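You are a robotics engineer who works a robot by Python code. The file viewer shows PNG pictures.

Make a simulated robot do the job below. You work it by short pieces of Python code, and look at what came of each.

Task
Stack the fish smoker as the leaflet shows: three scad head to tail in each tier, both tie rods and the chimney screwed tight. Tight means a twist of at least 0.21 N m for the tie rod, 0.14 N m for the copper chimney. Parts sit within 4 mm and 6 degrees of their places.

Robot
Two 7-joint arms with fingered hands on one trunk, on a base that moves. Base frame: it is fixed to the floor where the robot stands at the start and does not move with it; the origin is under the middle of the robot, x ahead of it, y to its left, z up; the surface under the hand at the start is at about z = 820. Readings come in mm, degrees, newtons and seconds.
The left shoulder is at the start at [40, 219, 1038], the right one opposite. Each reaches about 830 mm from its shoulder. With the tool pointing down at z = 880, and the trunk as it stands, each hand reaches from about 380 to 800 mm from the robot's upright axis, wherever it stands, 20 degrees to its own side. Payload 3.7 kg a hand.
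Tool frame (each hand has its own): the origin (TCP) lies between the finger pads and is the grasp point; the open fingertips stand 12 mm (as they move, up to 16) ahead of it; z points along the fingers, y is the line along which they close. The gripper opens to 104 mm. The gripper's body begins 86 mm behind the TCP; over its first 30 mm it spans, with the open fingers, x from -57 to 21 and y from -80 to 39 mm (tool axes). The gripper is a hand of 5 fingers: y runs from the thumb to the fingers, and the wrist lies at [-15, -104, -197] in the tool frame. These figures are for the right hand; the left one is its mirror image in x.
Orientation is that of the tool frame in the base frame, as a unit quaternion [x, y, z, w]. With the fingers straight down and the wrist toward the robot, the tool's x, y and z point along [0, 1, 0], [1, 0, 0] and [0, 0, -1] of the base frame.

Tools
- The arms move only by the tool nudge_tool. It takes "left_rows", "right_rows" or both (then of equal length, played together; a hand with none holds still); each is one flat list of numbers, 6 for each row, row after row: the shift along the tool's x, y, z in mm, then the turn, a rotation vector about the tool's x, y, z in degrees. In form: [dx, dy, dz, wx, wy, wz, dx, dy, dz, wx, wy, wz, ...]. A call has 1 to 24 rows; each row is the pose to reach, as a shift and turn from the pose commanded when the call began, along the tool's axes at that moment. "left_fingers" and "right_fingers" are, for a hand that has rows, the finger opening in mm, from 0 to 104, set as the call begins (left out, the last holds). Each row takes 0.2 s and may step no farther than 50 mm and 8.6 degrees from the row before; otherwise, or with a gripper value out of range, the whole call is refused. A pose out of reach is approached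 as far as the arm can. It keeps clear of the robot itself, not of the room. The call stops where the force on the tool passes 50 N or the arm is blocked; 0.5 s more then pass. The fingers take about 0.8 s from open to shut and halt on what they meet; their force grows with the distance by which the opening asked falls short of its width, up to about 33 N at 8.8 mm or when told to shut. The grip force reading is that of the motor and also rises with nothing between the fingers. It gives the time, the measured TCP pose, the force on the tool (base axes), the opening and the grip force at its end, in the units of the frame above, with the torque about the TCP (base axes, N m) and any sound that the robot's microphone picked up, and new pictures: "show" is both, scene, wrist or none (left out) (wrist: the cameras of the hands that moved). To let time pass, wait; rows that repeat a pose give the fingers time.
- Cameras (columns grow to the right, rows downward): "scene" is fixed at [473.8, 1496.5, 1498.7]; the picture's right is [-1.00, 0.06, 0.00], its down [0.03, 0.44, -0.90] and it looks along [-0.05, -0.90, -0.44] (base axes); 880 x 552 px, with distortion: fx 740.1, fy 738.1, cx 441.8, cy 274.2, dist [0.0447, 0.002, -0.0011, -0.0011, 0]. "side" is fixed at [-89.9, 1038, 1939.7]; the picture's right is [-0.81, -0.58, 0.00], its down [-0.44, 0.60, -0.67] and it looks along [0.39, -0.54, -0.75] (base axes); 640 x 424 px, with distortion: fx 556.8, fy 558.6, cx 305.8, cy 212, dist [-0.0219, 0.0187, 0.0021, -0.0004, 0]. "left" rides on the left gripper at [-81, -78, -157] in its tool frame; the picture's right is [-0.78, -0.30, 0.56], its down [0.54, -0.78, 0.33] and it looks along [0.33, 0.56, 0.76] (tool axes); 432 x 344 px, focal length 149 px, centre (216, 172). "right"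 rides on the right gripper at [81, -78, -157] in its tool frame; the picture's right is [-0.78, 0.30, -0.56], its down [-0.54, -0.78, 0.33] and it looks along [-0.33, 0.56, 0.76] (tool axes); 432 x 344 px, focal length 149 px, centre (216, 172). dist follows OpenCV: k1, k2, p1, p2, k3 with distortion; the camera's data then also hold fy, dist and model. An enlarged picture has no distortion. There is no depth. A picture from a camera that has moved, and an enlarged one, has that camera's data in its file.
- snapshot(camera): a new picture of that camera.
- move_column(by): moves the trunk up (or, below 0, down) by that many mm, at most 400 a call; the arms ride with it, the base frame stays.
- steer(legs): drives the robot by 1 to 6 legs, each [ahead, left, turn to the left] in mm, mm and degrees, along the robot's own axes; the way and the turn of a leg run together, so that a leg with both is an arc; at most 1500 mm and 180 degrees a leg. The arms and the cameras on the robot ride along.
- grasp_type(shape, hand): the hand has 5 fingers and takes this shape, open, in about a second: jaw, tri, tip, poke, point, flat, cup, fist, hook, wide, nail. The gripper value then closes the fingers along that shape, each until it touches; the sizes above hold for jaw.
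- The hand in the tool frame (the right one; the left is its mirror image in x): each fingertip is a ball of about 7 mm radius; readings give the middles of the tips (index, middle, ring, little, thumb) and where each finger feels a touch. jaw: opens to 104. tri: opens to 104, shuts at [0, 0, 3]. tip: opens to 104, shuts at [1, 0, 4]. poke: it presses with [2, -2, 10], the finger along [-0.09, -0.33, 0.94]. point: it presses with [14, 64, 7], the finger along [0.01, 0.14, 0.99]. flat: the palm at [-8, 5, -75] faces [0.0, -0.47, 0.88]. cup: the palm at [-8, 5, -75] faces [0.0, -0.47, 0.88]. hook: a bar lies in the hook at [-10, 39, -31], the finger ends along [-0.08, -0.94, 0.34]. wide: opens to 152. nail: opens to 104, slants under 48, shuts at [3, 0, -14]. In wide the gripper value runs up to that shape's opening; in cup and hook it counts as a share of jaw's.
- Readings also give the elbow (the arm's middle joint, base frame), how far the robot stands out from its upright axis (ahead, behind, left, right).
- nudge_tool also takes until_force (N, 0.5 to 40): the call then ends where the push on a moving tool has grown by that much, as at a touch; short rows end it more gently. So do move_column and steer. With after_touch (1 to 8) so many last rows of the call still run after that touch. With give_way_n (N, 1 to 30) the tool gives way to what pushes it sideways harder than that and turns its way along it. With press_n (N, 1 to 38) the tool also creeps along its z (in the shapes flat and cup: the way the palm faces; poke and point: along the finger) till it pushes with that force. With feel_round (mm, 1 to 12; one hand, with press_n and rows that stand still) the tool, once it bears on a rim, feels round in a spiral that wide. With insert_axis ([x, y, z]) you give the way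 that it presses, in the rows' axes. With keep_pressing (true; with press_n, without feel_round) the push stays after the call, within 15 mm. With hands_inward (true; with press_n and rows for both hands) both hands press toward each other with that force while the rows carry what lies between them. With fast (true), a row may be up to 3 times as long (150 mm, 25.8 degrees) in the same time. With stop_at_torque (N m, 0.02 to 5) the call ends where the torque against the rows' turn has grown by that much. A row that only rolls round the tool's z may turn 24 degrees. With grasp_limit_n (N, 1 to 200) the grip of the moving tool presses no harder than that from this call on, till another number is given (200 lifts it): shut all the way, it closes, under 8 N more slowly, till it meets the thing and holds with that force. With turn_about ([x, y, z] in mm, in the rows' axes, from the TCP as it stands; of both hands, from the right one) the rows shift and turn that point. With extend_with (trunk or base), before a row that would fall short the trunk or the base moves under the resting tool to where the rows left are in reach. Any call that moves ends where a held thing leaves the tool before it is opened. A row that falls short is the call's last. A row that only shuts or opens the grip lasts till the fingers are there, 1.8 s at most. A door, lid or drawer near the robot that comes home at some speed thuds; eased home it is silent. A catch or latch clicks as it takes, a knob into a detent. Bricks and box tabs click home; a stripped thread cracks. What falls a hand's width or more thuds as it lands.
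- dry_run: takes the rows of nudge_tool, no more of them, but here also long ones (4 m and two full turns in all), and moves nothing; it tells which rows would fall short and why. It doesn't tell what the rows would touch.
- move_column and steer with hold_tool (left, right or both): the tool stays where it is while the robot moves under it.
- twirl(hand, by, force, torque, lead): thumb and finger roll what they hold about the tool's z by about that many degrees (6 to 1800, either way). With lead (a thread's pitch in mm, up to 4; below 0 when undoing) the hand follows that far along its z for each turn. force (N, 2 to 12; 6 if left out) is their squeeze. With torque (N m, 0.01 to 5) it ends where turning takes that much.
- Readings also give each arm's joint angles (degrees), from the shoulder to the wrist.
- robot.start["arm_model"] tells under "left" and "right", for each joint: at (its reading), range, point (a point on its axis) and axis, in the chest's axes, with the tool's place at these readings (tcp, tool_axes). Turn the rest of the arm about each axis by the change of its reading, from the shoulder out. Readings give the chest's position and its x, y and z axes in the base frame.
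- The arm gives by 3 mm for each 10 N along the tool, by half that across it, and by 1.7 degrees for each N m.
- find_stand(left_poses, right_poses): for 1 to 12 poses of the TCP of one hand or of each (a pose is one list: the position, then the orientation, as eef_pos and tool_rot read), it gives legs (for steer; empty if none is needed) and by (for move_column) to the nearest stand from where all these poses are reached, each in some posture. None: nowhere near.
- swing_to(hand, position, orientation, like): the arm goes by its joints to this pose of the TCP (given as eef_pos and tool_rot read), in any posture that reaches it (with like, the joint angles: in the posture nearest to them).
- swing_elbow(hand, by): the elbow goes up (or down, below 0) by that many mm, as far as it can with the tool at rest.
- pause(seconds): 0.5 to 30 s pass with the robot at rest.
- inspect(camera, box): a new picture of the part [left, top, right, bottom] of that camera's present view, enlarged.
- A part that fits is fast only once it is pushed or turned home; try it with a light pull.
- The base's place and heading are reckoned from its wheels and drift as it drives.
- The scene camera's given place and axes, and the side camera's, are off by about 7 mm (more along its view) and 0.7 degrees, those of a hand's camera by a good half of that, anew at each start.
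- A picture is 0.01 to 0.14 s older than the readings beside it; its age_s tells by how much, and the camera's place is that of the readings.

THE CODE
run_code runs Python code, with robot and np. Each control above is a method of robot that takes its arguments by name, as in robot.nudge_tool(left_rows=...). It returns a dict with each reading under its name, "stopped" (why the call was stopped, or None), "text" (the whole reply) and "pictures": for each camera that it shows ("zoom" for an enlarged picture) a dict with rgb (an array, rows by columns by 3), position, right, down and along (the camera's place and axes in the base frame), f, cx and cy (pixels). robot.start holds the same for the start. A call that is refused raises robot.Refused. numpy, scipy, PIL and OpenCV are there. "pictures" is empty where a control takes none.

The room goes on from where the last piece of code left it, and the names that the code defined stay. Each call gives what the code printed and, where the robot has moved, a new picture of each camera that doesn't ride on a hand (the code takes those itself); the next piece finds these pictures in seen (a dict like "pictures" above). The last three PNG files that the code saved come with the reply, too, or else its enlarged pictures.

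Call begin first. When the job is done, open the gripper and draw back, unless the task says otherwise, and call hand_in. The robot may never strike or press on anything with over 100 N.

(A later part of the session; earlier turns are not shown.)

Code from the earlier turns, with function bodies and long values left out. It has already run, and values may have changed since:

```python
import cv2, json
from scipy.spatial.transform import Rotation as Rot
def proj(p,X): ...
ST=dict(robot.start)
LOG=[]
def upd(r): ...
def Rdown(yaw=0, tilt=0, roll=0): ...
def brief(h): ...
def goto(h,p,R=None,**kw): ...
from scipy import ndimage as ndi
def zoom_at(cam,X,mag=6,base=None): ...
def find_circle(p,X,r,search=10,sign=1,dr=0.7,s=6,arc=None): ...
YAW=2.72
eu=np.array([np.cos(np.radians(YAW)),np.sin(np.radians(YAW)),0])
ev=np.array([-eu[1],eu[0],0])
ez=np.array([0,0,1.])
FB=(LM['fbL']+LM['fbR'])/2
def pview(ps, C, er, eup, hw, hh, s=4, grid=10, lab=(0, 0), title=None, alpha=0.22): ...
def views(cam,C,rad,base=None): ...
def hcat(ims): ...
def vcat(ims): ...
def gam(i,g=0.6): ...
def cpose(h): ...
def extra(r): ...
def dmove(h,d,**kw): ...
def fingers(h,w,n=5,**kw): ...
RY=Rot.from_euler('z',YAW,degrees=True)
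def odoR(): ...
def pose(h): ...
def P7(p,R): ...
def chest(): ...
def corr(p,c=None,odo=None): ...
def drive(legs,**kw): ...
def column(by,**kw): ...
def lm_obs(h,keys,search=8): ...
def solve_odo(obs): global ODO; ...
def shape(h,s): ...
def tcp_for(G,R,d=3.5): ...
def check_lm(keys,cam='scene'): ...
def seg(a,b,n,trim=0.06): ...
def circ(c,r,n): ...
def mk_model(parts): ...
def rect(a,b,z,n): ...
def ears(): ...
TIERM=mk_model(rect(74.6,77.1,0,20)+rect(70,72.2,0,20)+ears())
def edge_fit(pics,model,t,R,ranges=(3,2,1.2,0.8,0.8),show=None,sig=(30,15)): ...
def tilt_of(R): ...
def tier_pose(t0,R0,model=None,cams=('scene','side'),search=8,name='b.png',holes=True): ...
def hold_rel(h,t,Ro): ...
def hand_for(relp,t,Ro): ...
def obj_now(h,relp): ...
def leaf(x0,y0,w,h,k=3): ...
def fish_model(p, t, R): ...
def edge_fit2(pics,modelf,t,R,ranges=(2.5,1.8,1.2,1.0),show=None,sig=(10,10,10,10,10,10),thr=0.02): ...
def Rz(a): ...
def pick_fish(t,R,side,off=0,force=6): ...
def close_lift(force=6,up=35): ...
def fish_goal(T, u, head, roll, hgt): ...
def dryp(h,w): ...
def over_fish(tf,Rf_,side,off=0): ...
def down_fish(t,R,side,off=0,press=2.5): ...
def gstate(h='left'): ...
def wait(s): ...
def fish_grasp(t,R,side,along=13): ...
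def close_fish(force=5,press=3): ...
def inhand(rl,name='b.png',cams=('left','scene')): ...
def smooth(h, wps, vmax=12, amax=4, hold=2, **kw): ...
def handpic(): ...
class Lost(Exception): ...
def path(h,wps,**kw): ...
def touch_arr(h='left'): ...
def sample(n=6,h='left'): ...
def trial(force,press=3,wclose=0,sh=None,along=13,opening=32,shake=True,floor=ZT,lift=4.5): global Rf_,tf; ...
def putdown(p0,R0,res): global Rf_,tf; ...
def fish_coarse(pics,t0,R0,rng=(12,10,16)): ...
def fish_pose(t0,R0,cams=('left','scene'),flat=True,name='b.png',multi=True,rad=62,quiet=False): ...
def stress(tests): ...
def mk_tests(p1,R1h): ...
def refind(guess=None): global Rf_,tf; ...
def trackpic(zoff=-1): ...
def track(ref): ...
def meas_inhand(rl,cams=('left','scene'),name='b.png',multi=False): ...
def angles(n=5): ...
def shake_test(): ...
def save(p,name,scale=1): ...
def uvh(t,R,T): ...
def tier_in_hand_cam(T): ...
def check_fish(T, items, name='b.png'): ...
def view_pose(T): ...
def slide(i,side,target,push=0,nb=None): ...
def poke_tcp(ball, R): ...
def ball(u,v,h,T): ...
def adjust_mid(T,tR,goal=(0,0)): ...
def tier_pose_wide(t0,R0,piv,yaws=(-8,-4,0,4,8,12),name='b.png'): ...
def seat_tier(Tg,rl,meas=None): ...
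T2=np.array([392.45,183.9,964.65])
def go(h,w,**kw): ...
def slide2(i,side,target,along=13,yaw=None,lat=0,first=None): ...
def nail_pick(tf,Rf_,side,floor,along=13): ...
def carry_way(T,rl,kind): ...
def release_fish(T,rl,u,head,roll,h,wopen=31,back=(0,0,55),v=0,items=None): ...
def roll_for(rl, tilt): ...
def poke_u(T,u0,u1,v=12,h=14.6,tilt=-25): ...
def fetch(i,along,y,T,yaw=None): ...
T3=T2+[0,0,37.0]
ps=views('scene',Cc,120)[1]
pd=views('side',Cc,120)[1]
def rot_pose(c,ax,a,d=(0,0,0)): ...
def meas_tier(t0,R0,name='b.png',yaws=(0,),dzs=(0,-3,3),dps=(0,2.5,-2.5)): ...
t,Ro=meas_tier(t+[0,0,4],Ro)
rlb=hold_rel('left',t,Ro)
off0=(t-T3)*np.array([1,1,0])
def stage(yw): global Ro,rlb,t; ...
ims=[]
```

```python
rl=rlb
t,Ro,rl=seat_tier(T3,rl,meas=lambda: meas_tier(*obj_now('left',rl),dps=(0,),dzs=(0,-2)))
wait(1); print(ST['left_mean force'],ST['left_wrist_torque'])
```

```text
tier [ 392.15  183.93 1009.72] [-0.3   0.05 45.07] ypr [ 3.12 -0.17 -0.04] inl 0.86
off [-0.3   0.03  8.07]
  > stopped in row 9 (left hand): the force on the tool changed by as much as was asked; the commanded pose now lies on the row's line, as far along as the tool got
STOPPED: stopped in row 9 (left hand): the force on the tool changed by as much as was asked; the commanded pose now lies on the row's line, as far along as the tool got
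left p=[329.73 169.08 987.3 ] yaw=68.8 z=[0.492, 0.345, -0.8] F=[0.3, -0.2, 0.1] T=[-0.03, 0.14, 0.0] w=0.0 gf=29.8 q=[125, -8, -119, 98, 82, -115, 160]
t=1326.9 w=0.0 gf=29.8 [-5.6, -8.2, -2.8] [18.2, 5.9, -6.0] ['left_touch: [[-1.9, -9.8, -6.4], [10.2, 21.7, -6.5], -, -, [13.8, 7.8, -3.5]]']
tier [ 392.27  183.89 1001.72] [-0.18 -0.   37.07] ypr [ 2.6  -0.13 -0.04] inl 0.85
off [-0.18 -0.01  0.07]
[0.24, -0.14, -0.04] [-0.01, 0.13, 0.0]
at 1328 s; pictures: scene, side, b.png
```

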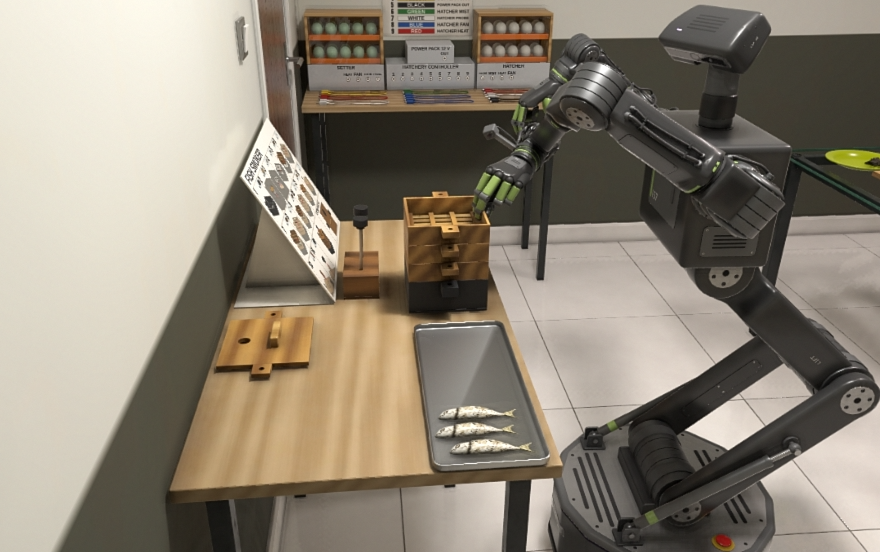

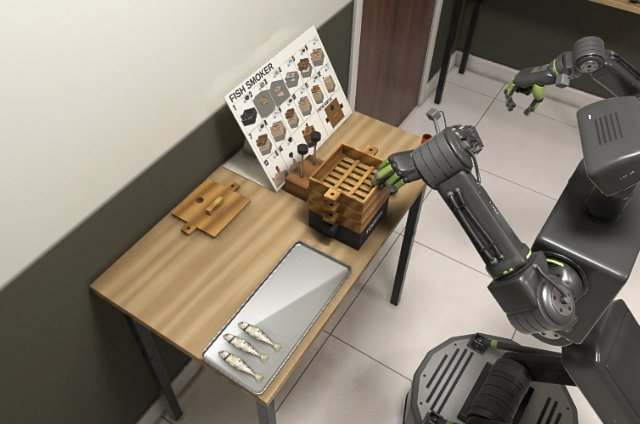

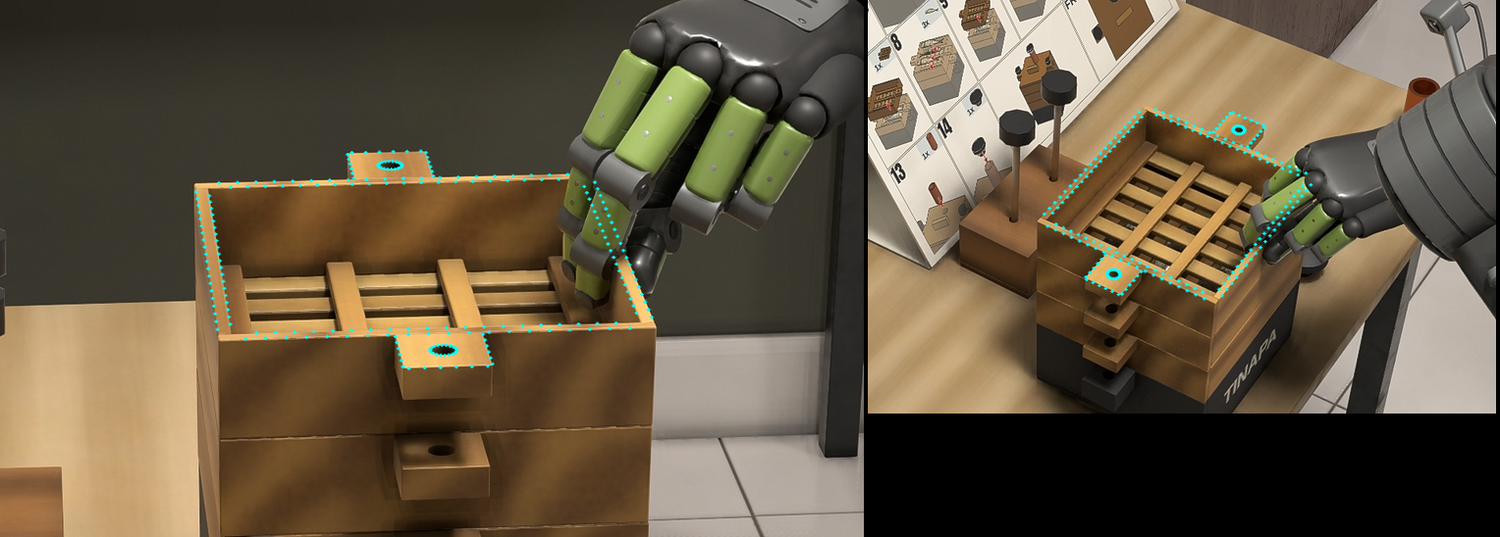

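```python
def ease(lim,n=5):
    r=upd(robot.nudge_tool(left_rows=[0.]*6*n,grasp_limit_n=lim)); LOG.append(r['text']); extra(r)
    ft=ST['left_fingertips']; print(lim,'F',ST.get('left_mean force'),'T',ST['left_wrist_torque'],'gf',ST['left_finger_force'],ft[0],ft[1],ft[4])
    return np.array(ST.get('left_mean force')),np.array(ST['left_wrist_torque'])
for lim in (26,22,18):
    F,Tq=ease(lim)
    if np.linalg.norm(F)>3 or abs(Tq[2])>0.1: break
t,Ro=meas_tier(T3,RY,dps=(0,),dzs=(0,))
```

```text
26 F [-0.05, -0.36, 0.85] T [-0.04, 0.09, 0.08] gf 26.2 [-4.0, -6.9, -1.6] [7.7, 6.8, 5.1] [19.3, 6.4, -5.5]
22 F [0.02, 0.74, 1.96] T [0.0, 0.07, 0.07] gf 21.8 [-5.9, -7.5, -1.6] [6.6, 7.1, 5.7] [16.5, 7.5, -4.8]
18 F [0.5, -0.64, 3.49] T [0.06, 0.12, -0.04] gf 18.3 [-5.7, -4.4, 0.8] [7.9, 8.0, 5.9] [19.5, 4.8, -4.2]
tier [ 392.56  182.68 1001.78] [ 0.05 -1.23 37.13] ypr [2.5  0.48 0.57] inl 0.33
at 1332 s; pictures: scene, side, b.png
```

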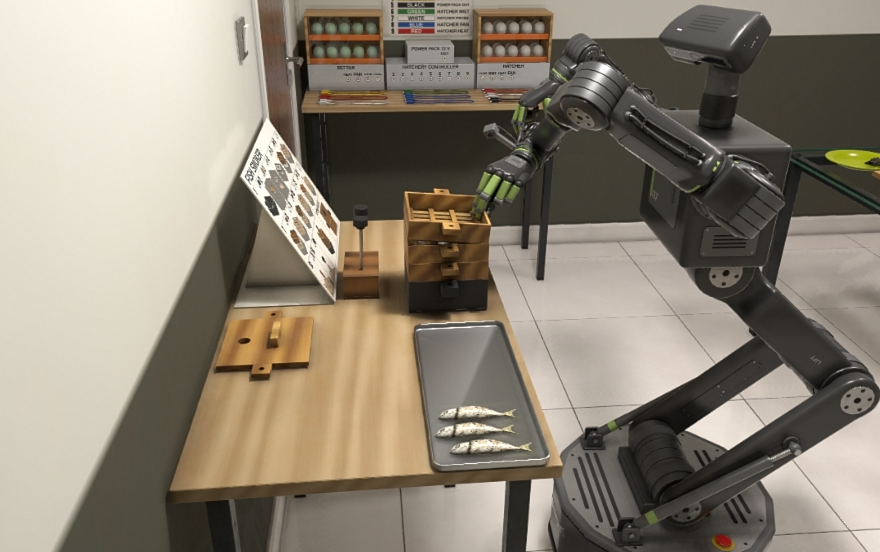

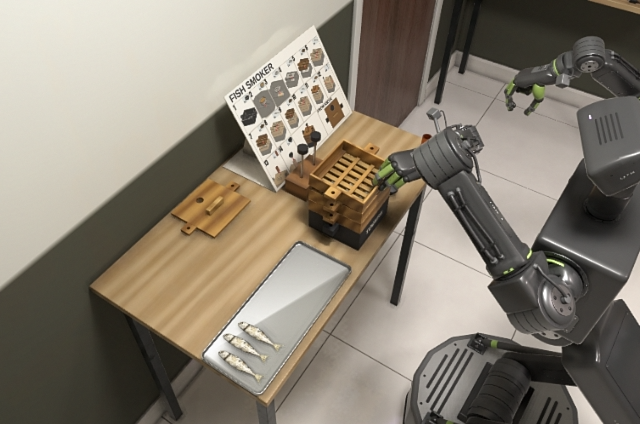

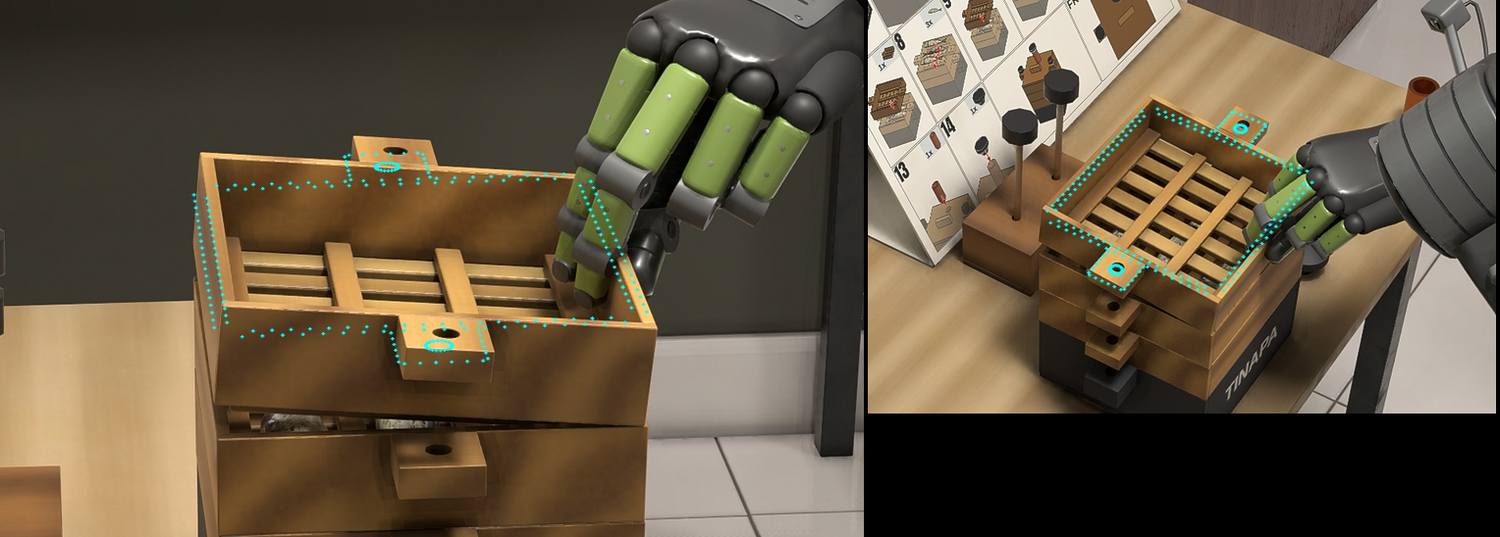

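```python
def meas3(name='b.png'):
    best=None; pics=[views(c,T3,115)[1] for c in ('scene','side')]; piv=T3+RY.apply([-72,0,-37])
    for dp in (0,-2.5,-5,-8,-12):
        Q=Rot.from_rotvec(ev*dp,degrees=True); r=edge_fit(pics,TIERM,piv+Q.apply(T3-piv),Q*RY,ranges=(2.5,1.5,1,0.8))
        if best is None or r[2]>best[2]: best=r
        if r[2]>0.72: break
    ims=[]; t,R,inl=edge_fit(pics,TIERM,best[0],best[1],ranges=(0.8,),show=ims)
    if name: save(hcat(ims),name)
    print('  tier off',RY.inv().apply(t-T3),'rot',tilt_of(R),'inl %.2f'%inl); return t,R,inl
def follow(extra_pitch=1.5,dz=0.5):
    t,R,inl=meas3(None); assert inl>0.6
    rl=hold_rel('left',t,R); piv=T3+RY.apply([-72,0,-14]); Q=Rot.from_rotvec(ev*extra_pitch,degrees=True)
    goto('left',*hand_for(rl,piv+Q.apply(T3-piv)+[0,0,dz],Q*RY),step=1,astep=1,hold=3,until_force=4,quiet=True)
    print('  F',ST.get('left_mean force'),ST['left_wrist_torque'])
follow(); meas3()
ease(15); meas3()
```

```text
tier off [-2.44  0.28  6.09] rot [-0.08 -4.95 -0.47] inl 0.86
  F [-1.37, 0.47, 1.13] [0.02, 0.04, -0.1]
  tier off [ 1.8  -0.22 -0.01] rot [-0.06 -0.03 -0.02] inl 0.85
15 F [-0.13, -0.44, 2.11] T [0.05, 0.05, -0.01] gf 14.9 [-7.5, -4.1, 0.4] [6.0, 8.5, 6.5] [16.3, 4.1, -4.0]
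  tier off [ 1.95  0.03 -0.06] rot [-0.05 -0.05  0.24] inl 0.86
at 1336 s; pictures: scene, side, b.png
```

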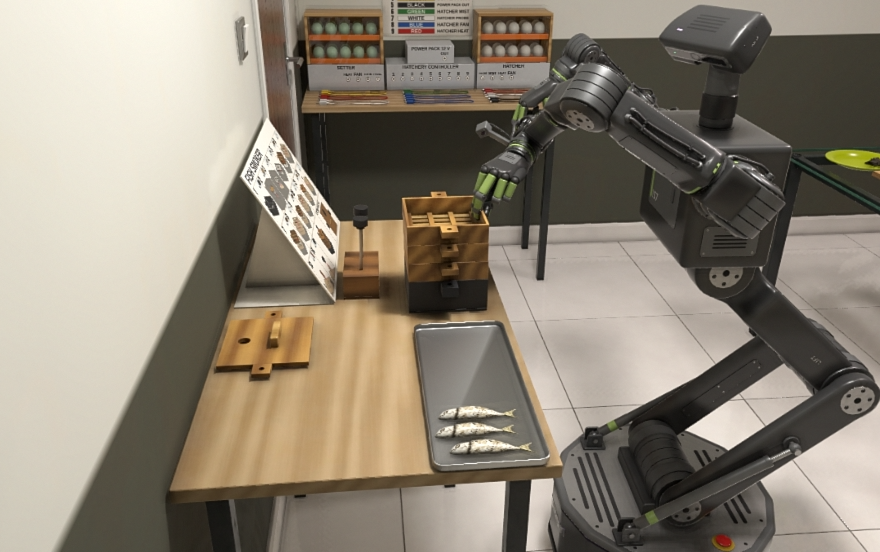

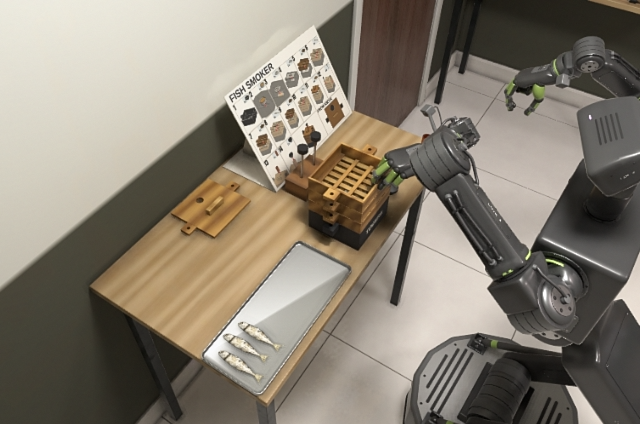

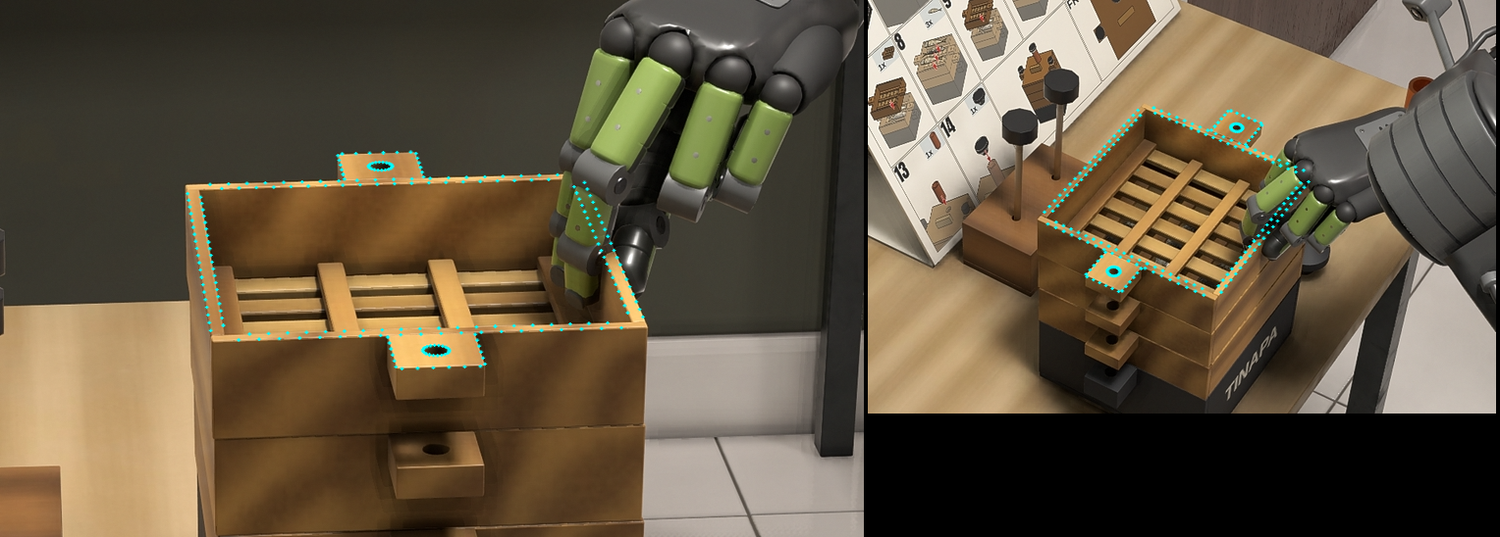

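```python
dmove('left',-2*eu,step=0.7,hold=2,quiet=True)
for lim in (12,9,6):
    F,Tq=ease(lim); t,R,inl=meas3()
    if inl<0.6 or np.linalg.norm(F[:2])>3 or abs(Tq[2])>0.12: break
    if abs(tilt_of(R)[1])>0.8: follow(1.0,0.3); meas3()
print(gstate())
```

```text
12 F [0.41, 0.13, 2.02] T [0.02, 0.06, 0.08] gf 12.5 [-6.5, -4.4, 1.4] [4.8, 8.5, 7.0] [15.4, 4.8, -3.5]
  tier off [ 1.32  0.26 -0.09] rot [-0.04 -0.08  0.41] inl 0.87
9 F [0.35, -0.13, 2.84] T [0.03, 0.09, -0.11] gf 9.3 [-8.1, 0.6, 3.0] [5.6, 9.4, 7.6] [15.6, -0.1, 0.2]
  tier off [ 0.81  0.74 -0.03] rot [-0.05 -0.06  0.67] inl 0.86
6 F [0.85, -0.99, 2.24] T [0.02, 0.13, -0.14] gf 5.7 [-7.9, -0.1, 2.8] [7.6, 8.9, 7.1] [15.7, -1.5, -1.2]
  tier off [ 0.67  1.09 -0.  ] rot [-0.05 -0.1   0.85] inl 0.86
t=1341.7 w=0.0 gf=5.7 [-7.9, -0.1, 2.8] [15.7, -1.5, -1.2] ['left_touch: [-, [10.8, 7.8, 4.7], -, -, [11.8, 0.4, 2.0]]']
at 1342 s; pictures: scene, side, b.png
```

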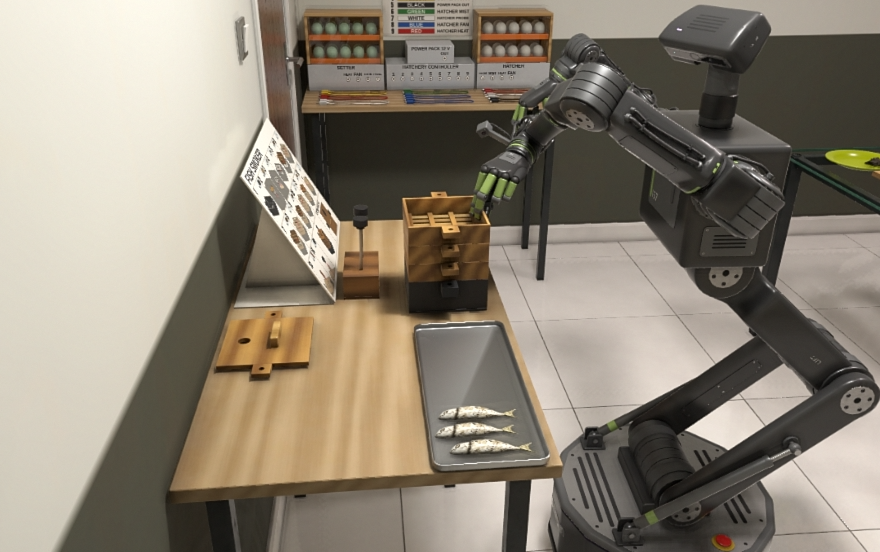

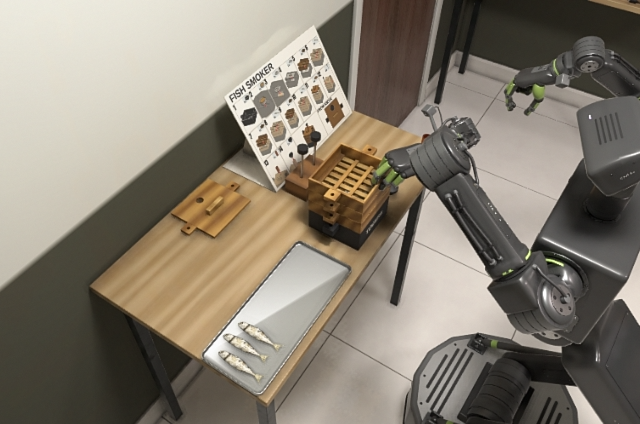

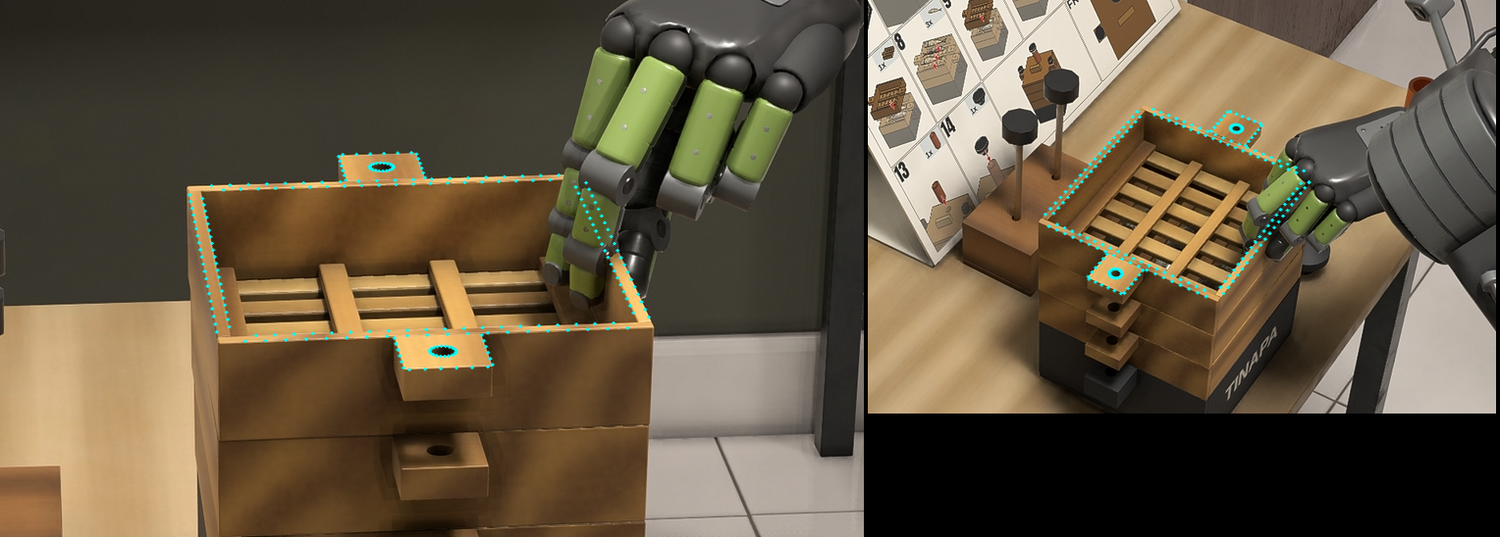

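```python
from scipy.spatial.transform import Slerp
def untwist(n,da=7):
    for i in range(n):
        p0,R0=cpose('left'); Rn=Rdown(YAW,-14); dv=(Rn*R0.inv()).as_rotvec(degrees=True); a=np.linalg.norm(dv)
        if a<1: break
        Q=Rot.from_rotvec(dv*min(1,da/a),degrees=True); ta=touch_arr(); c_t=np.array(ta[1]) if ta[1] is not None else np.array([9,4,3.])
        c=p0+R0.apply(c_t); F=np.array(ST.get('left_mean force',[0,0,0])); d=np.clip((F-[0,0,1.2])*[0.5,0.5,0.35],-1.2,1.2)
        goto('left',c+Q.apply(p0-c)+d,Q*R0,step=1.5,astep=2,hold=4,until_force=5,quiet=True)
        ft=ST['left_fingertips']; print('left %.0f'%a,'F',ST.get('left_mean force'),'T',ST['left_wrist_torque'],ft[0],ft[1],ft[4])
        if np.linalg.norm(ST.get('left_mean force',[9]))>5 or abs(ST['left_wrist_torque'][2])>0.22: break
untwist(3); meas3()
```

```text
left 61 F [0.36, -0.04, 3.2] T [0.03, 0.05, -0.04] [-6.8, -1.4, 2.4] [6.6, 9.5, 8.3] [14.6, -2.4, -0.2]
left 54 F [-0.38, 0.5, 0.77] T [0.03, 0.03, -0.04] [-8.4, 0.3, 3.1] [6.9, 7.7, 8.5] [13.8, -2.8, -0.1]
left 47 F [0.2, 0.19, 2.4] T [0.01, 0.04, -0.01] [-8.7, 0.5, 4.6] [7.9, 9.7, 8.7] [13.8, -3.2, 1.3]
  tier off [0.09 1.17 0.06] rot [-0.04 -0.07  1.08] inl 0.86
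at 1347 s; pictures: scene, side, b.png
```

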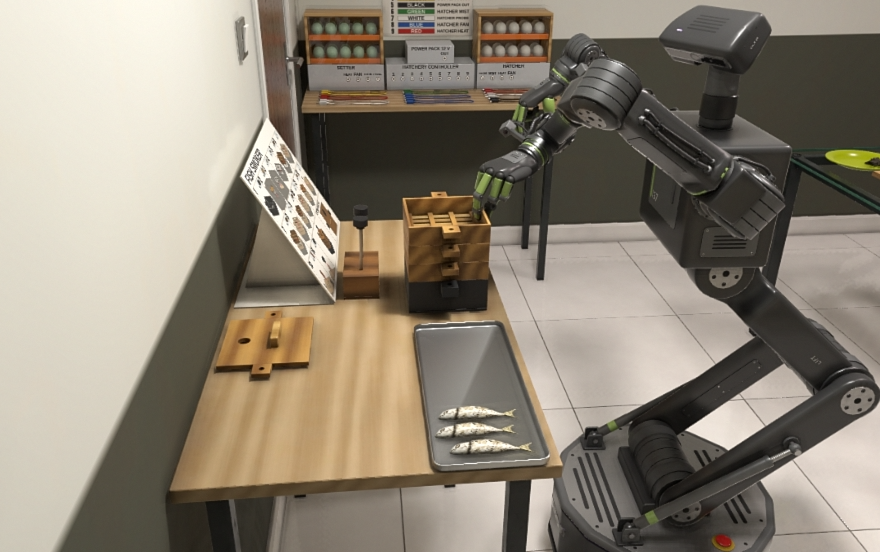

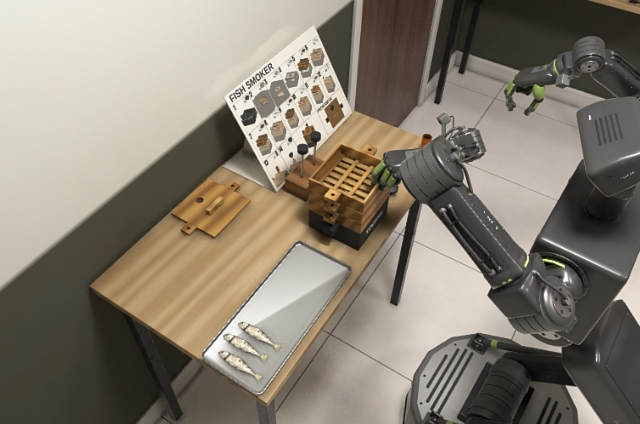

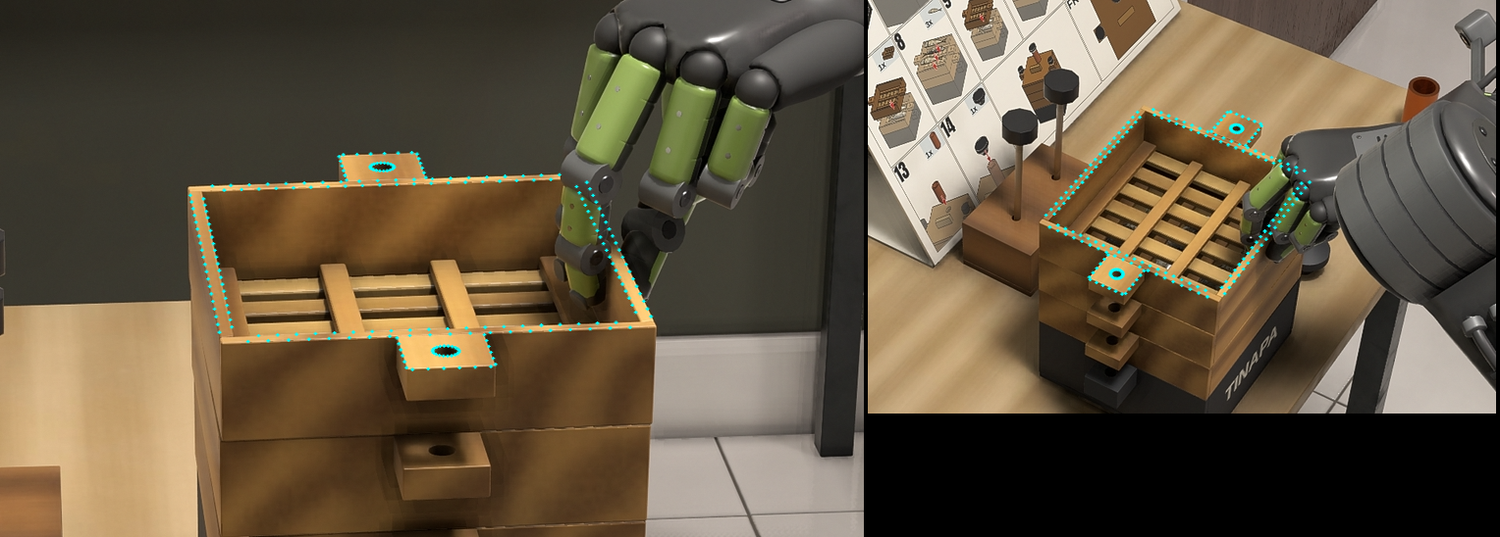

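```python
untwist(3); ease(4); untwist(4); meas3(); print(brief('left'),gstate())
```

```text
left 40 F [0.11, 0.29, 2.53] T [0.03, 0.05, 0.03] [-7.2, 1.1, 3.2] [7.0, 9.3, 8.1] [13.0, -3.5, 1.3]
left 33 F [0.19, 0.48, 3.45] T [-0.02, 0.1, 0.05] [-9.0, 2.7, 4.4] [8.1, 8.1, 8.3] [13.2, -3.1, 2.2]
left 26 F [0.9, 0.45, 2.77] T [0.0, 0.1, 0.08] [-8.3, 4.0, 5.5] [8.1, 8.1, 8.3] [12.0, -5.9, 1.6]
4 F [1.04, 0.49, 2.13] T [-0.01, 0.1, 0.06] gf 4.1 [-8.3, 4.0, 5.5] [8.1, 8.1, 8.3] [11.2, -6.7, 3.1]
left 19 F [1.44, 0.75, 2.26] T [0.01, 0.1, 0.1] [-8.1, 4.8, 5.9] [8.3, 7.6, 7.0] [9.8, -8.0, 2.4]
left 12 F [0.41, 0.56, 1.62] T [0.01, 0.07, 0.13] [-8.1, 4.8, 5.9] [8.4, 6.4, 6.6] [9.4, -8.8, 2.5]
left 5 F [-0.24, 1.16, 1.05] T [0.03, 0.05, 0.1] [-8.5, 5.3, 5.0] [6.7, 6.7, 7.4] [8.0, -9.1, 4.5]
  tier off [-1.62 -0.67  0.07] rot [-0.04 -0.05 -0.61] inl 0.85
left p=[320.73 170.28 990.4 ] yaw=2.9 z=[0.244, 0.015, -0.97] F=[-1.2, 0.5, 1.1] T=[0.03, 0.05, 0.1] w=0.0 gf=3.6 q=[128, 25, -111, 121, 66, -77, 104] t=1358.7 w=0.0 gf=3.6 [-8.5, 5.3, 5.0] [8.0, -9.1, 4.5] ['left_touch: [[-8.9, 1.4, 3.3], [7.9, 1.9, 6.3], -, -, [8.2, -4.0, 5.6]]']
at 1359 s; pictures: scene, side, b.png
```

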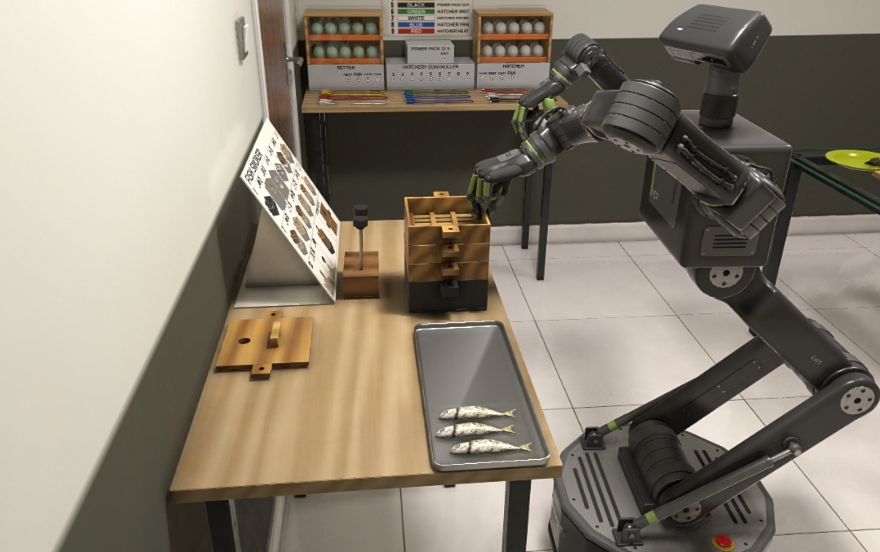

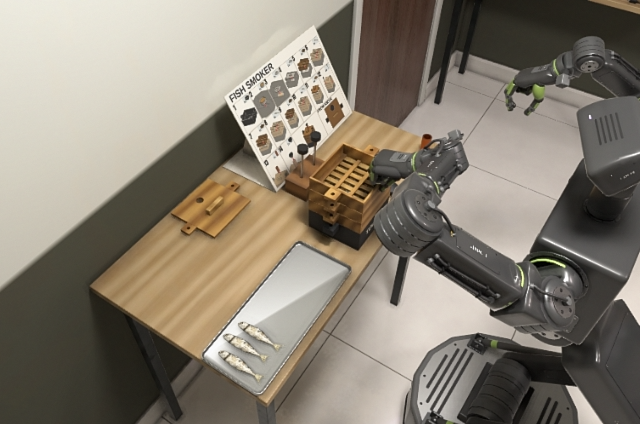

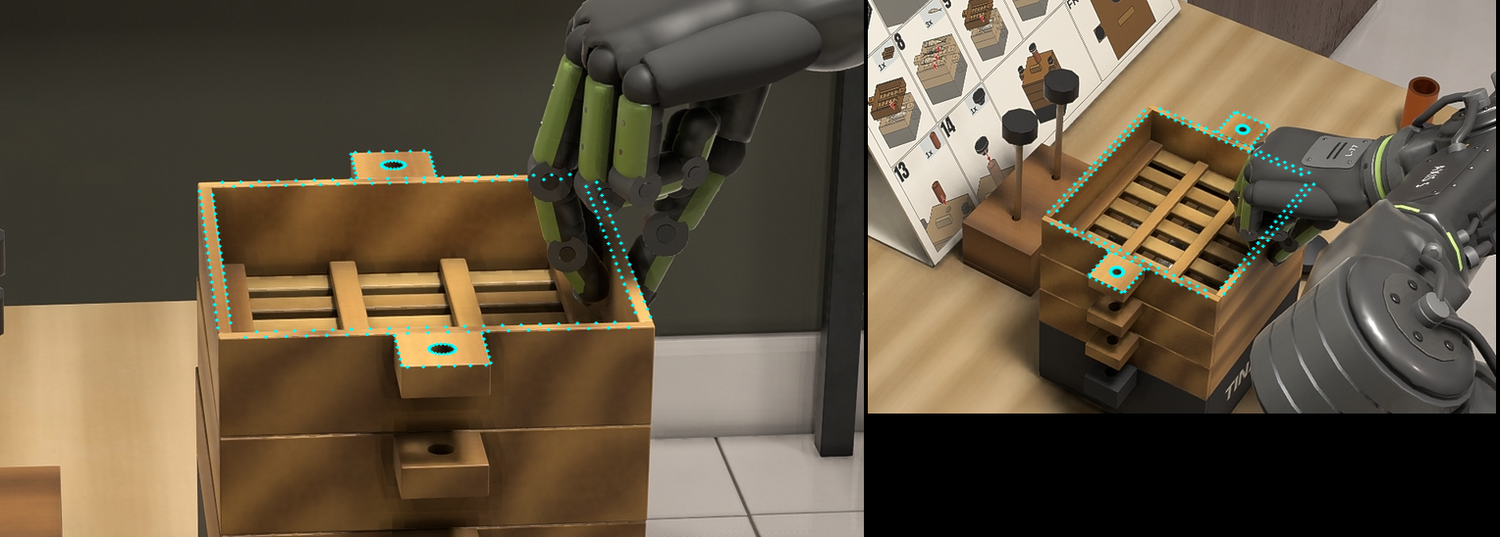

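```python
fingers('left',20,n=7); print(brief('left'),gstate())
t,R,inl=meas3()
def ear_holes(levels,side=1,cams=('scene','side'),name='a.png'):
    ims=[]; out=[]
    P={c:views(c,FB+side*92*ev+[0,0,np.mean(levels)-FB[2]],60)[1] for c in cams}
    for z in levels:
        X=FB+side*92*ev; X[2]=z; s_='z %.0f'%z; row=[]
        for c in cams:
            Y,rr_,sc,vis=find_circle(P[c],X,4.4,4,1,0.3,s=8); d=RY.inv().apply(Y-X); s_+='  %s u %.2f v %.2f (%.2f)'%(c,d[0],d[1],sc); row.append(vis)
        print(s_); ims.append(vcat(row))
    if name: save(hcat(ims),name)
ear_holes([890.64,927.65,964.65,1001.65])
```

```text
left p=[321.13 169.98 990.  ] yaw=2.9 z=[0.244, 0.012, -0.97] F=[0.7, 0.5, -0.7] T=[0.0, -0.02, 0.0] w=20.3 gf=0.1 q=[128, 25, -111, 121, 66, -76, 104] t=1361.1 w=20.3 gf=0.1 [-9.3, 17.1, 3.9] [-0.4, -18.1, 3.0] []
  tier off [-1.45 -0.79  0.09] rot [-0.03 -0.08 -0.7 ] inl 0.82
z 891  scene u 0.20 v -0.17 (0.84)  side u 0.19 v -0.22 (0.64)
z 928  scene u 0.12 v 0.20 (0.83)  side u 0.01 v -0.11 (0.79)
z 965  scene u 0.10 v -0.14 (0.83)  side u -0.02 v -0.36 (0.78)
z 1002  scene u 0.17 v -0.52 (0.81)  side u -0.08 v -0.72 (0.88)
at 1361 s; pictures: scene, side, b.png, a.png
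```

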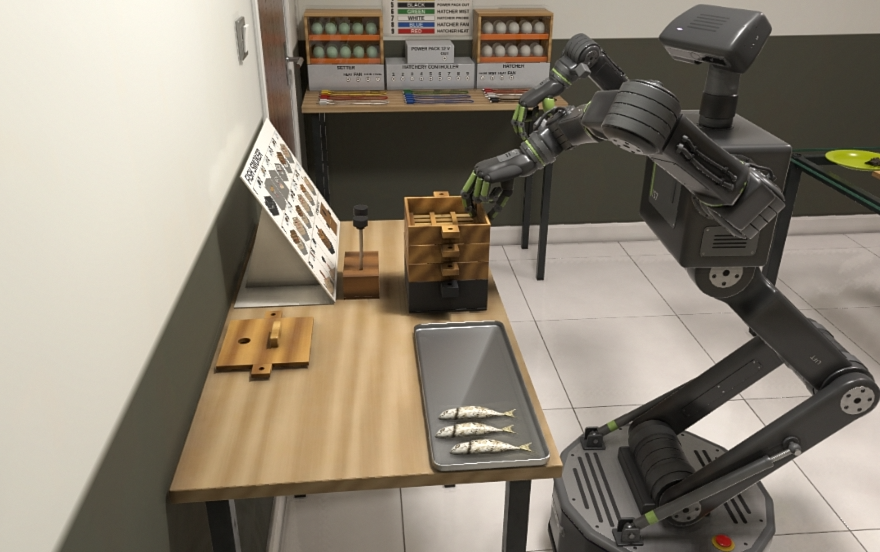

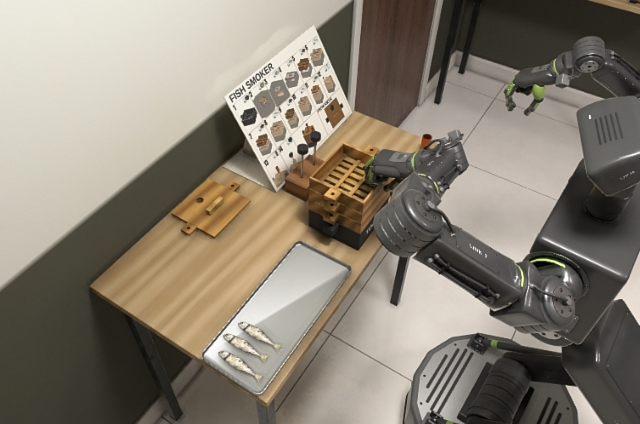

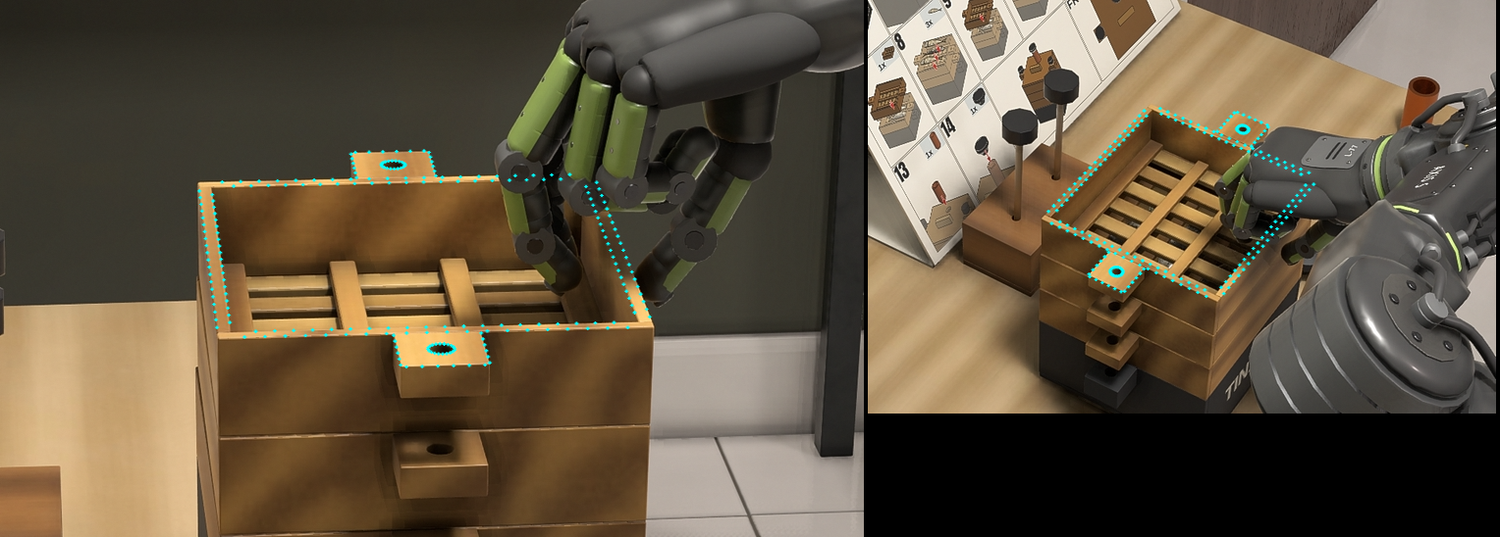

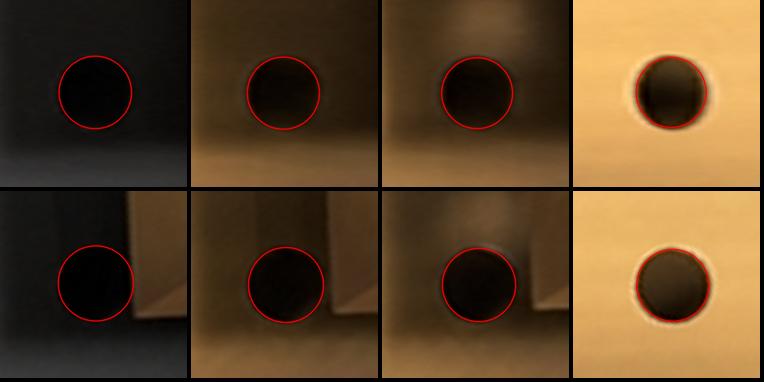

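```python
Cc=FB+74.5*eu-77*ev; Cc[2]=935
pz=zoom_at('scene',Cc,6)
im=pview([pz],Cc,-eu,ez,12,85,s=7,grid=0)
im=cv2.resize(np.asarray(im).astype(np.uint8),None,fx=3,fy=0.7,interpolation=cv2.INTER_CUBIC); im=gam(im) if False else im
for a in range(-10,11,2): 
    x=int((a+12)*21); cv2.line(im,(x,0),(x,im.shape[0]),(255,0,0) if a==0 else (0,160,160),1); cv2.putText(im,str(-a),(x+1,12),0,0.4,(255,255,0),1)
for z in (890.64,927.65,964.65,1001.65):
    y=int((85-(z-935))*4.9); cv2.line(im,(0,y),(60,y),(0,255,0),1)
Cd=FB-74.5*eu-77*ev; Cd[2]=935
save(hcat([im,np.asarray(pz['rgb']).astype(np.uint8)]),'a.png')
```

```text
at 1361 s; pictures: a.png
```

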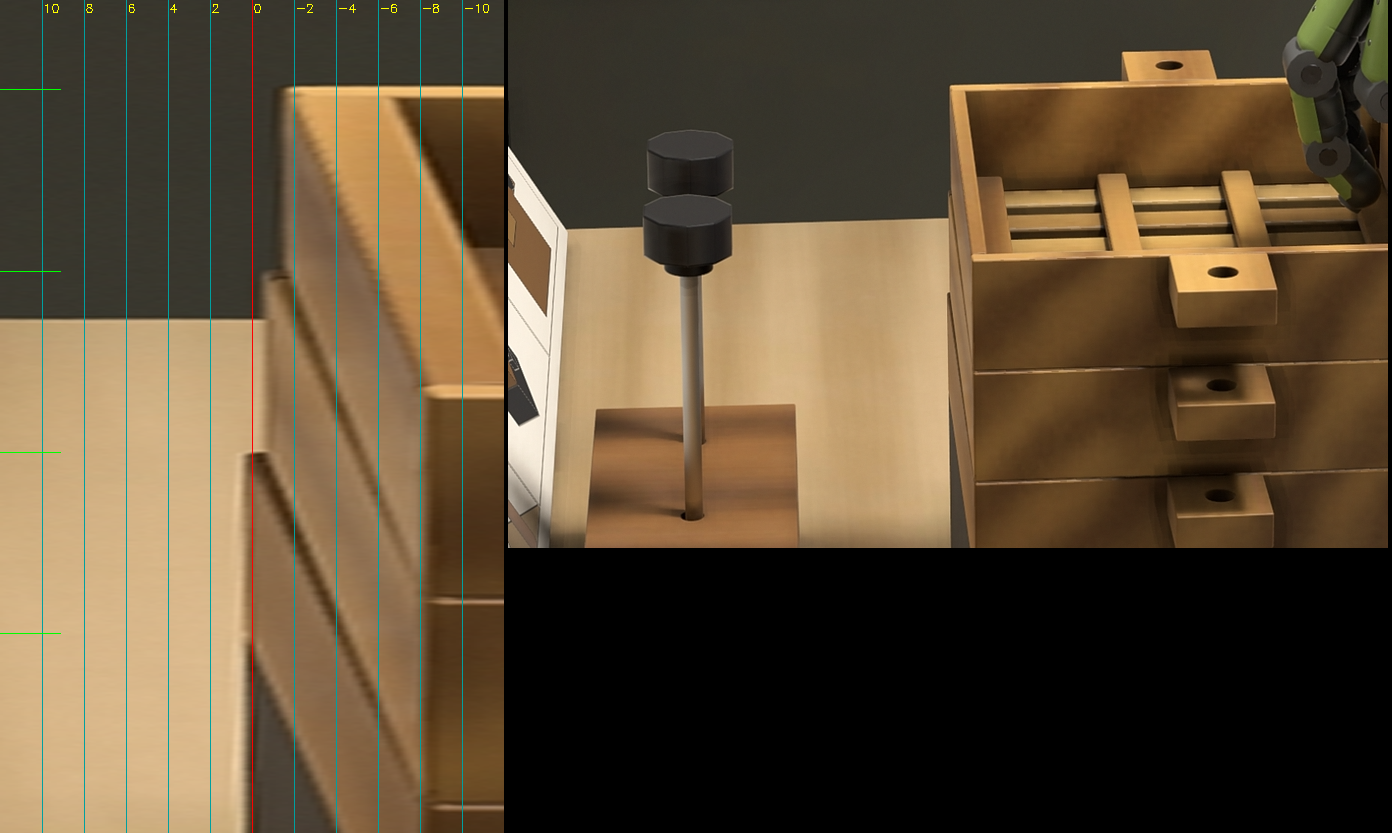

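```python
def corner_off():
    pz=zoom_at('scene',Cc,6); s=10
    im=np.asarray(pview([pz],Cc,-eu,ez,8,85,s=s,grid=0)).astype(float); out=[]
    for z0,z1 in ((855,880),(898,920),(932,950),(970,990)):
        r=im[int((85-(z1-935))*s):int((85-(z0-935))*s)].mean(0); g=np.linalg.norm(ndi.gaussian_filter1d(r,1.5,axis=0,order=1),axis=1)
        g[:40]=0; g[120:]=0; j=np.argmax(g>0.6*g.max()); 
        while g[j+1]>g[j]: j+=1
        out.append(8-(j+0.5*(g[j-1]-g[j+1])/(g[j-1]-2*g[j]+g[j+1]))/s)
    out=np.array(out); return out-out[0]
print(corner_off())
Rg=Rdown(YAW,-14); G=T3-73.4*eu-50*ev; G[2]=T3[2]-13.5
goto('left',tcp_for(G,Rg),Rg,step=5,until_force=2.5,quiet=True)
fingers('left',0,n=8,grasp_limit_n=5); print(ST['left_mean force'],gstate()); print(corner_off())
for i in range(10):
    c=corner_off()
    if c[2]>-0.3: break
    dmove('left',0.5*eu,hold=3,quiet=True); print(ST['left_mean force'],corner_off())
    if abs(ST['left_mean force'][0])>4.5: break
t,R,inl=meas3()
```

```text
[ 0.    0.06 -0.91 -1.83]
[1.28, -0.12, 0.09] t=1365.7 w=1.4 gf=5.5 [-8.6, 7.8, 3.5] [-0.3, -9.3, 3.9] ['left_touch: [[-8.1, 1.9, 3.3], [9.2, 1.7, 2.9], -, -, [-0.5, -3.7, 4.1]]']
[ 0.   -0.23 -1.26 -2.24]
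[1.34, -0.4, 0.07] [ 0.   -0.24 -1.26 -2.25]
[0.1, -0.11, -0.06] [ 0.   -0.24 -1.24 -2.18]
[0.15, -0.31, 0.09] [ 0.   -0.24 -1.16 -1.28]
[-0.23, 0.04, -0.54] [ 0.   -0.24 -1.14 -1.03]
[0.17, -0.21, 0.19] [ 0.   -0.24 -1.15 -0.6 ]
[-0.35, -0.32, -0.1] [ 0.   -0.24 -1.12 -0.06]
[-0.77, -0.64, -0.32] [ 0.   -0.17 -0.8   0.22]
[-0.43, -0.18, 0.01] [ 0.   -0.15 -0.57  0.49]
[-1.05, -0.51, 0.02] [ 0.   -0.14 -0.47  0.62]
[-0.87, 0.01, 0.01] [ 0.   -0.1   0.87  1.95]
  tier off [1.47 0.61 0.16] rot [-0.04  0.04 -0.04] inl 0.87
at 1375 s; pictures: scene, side, b.png
```

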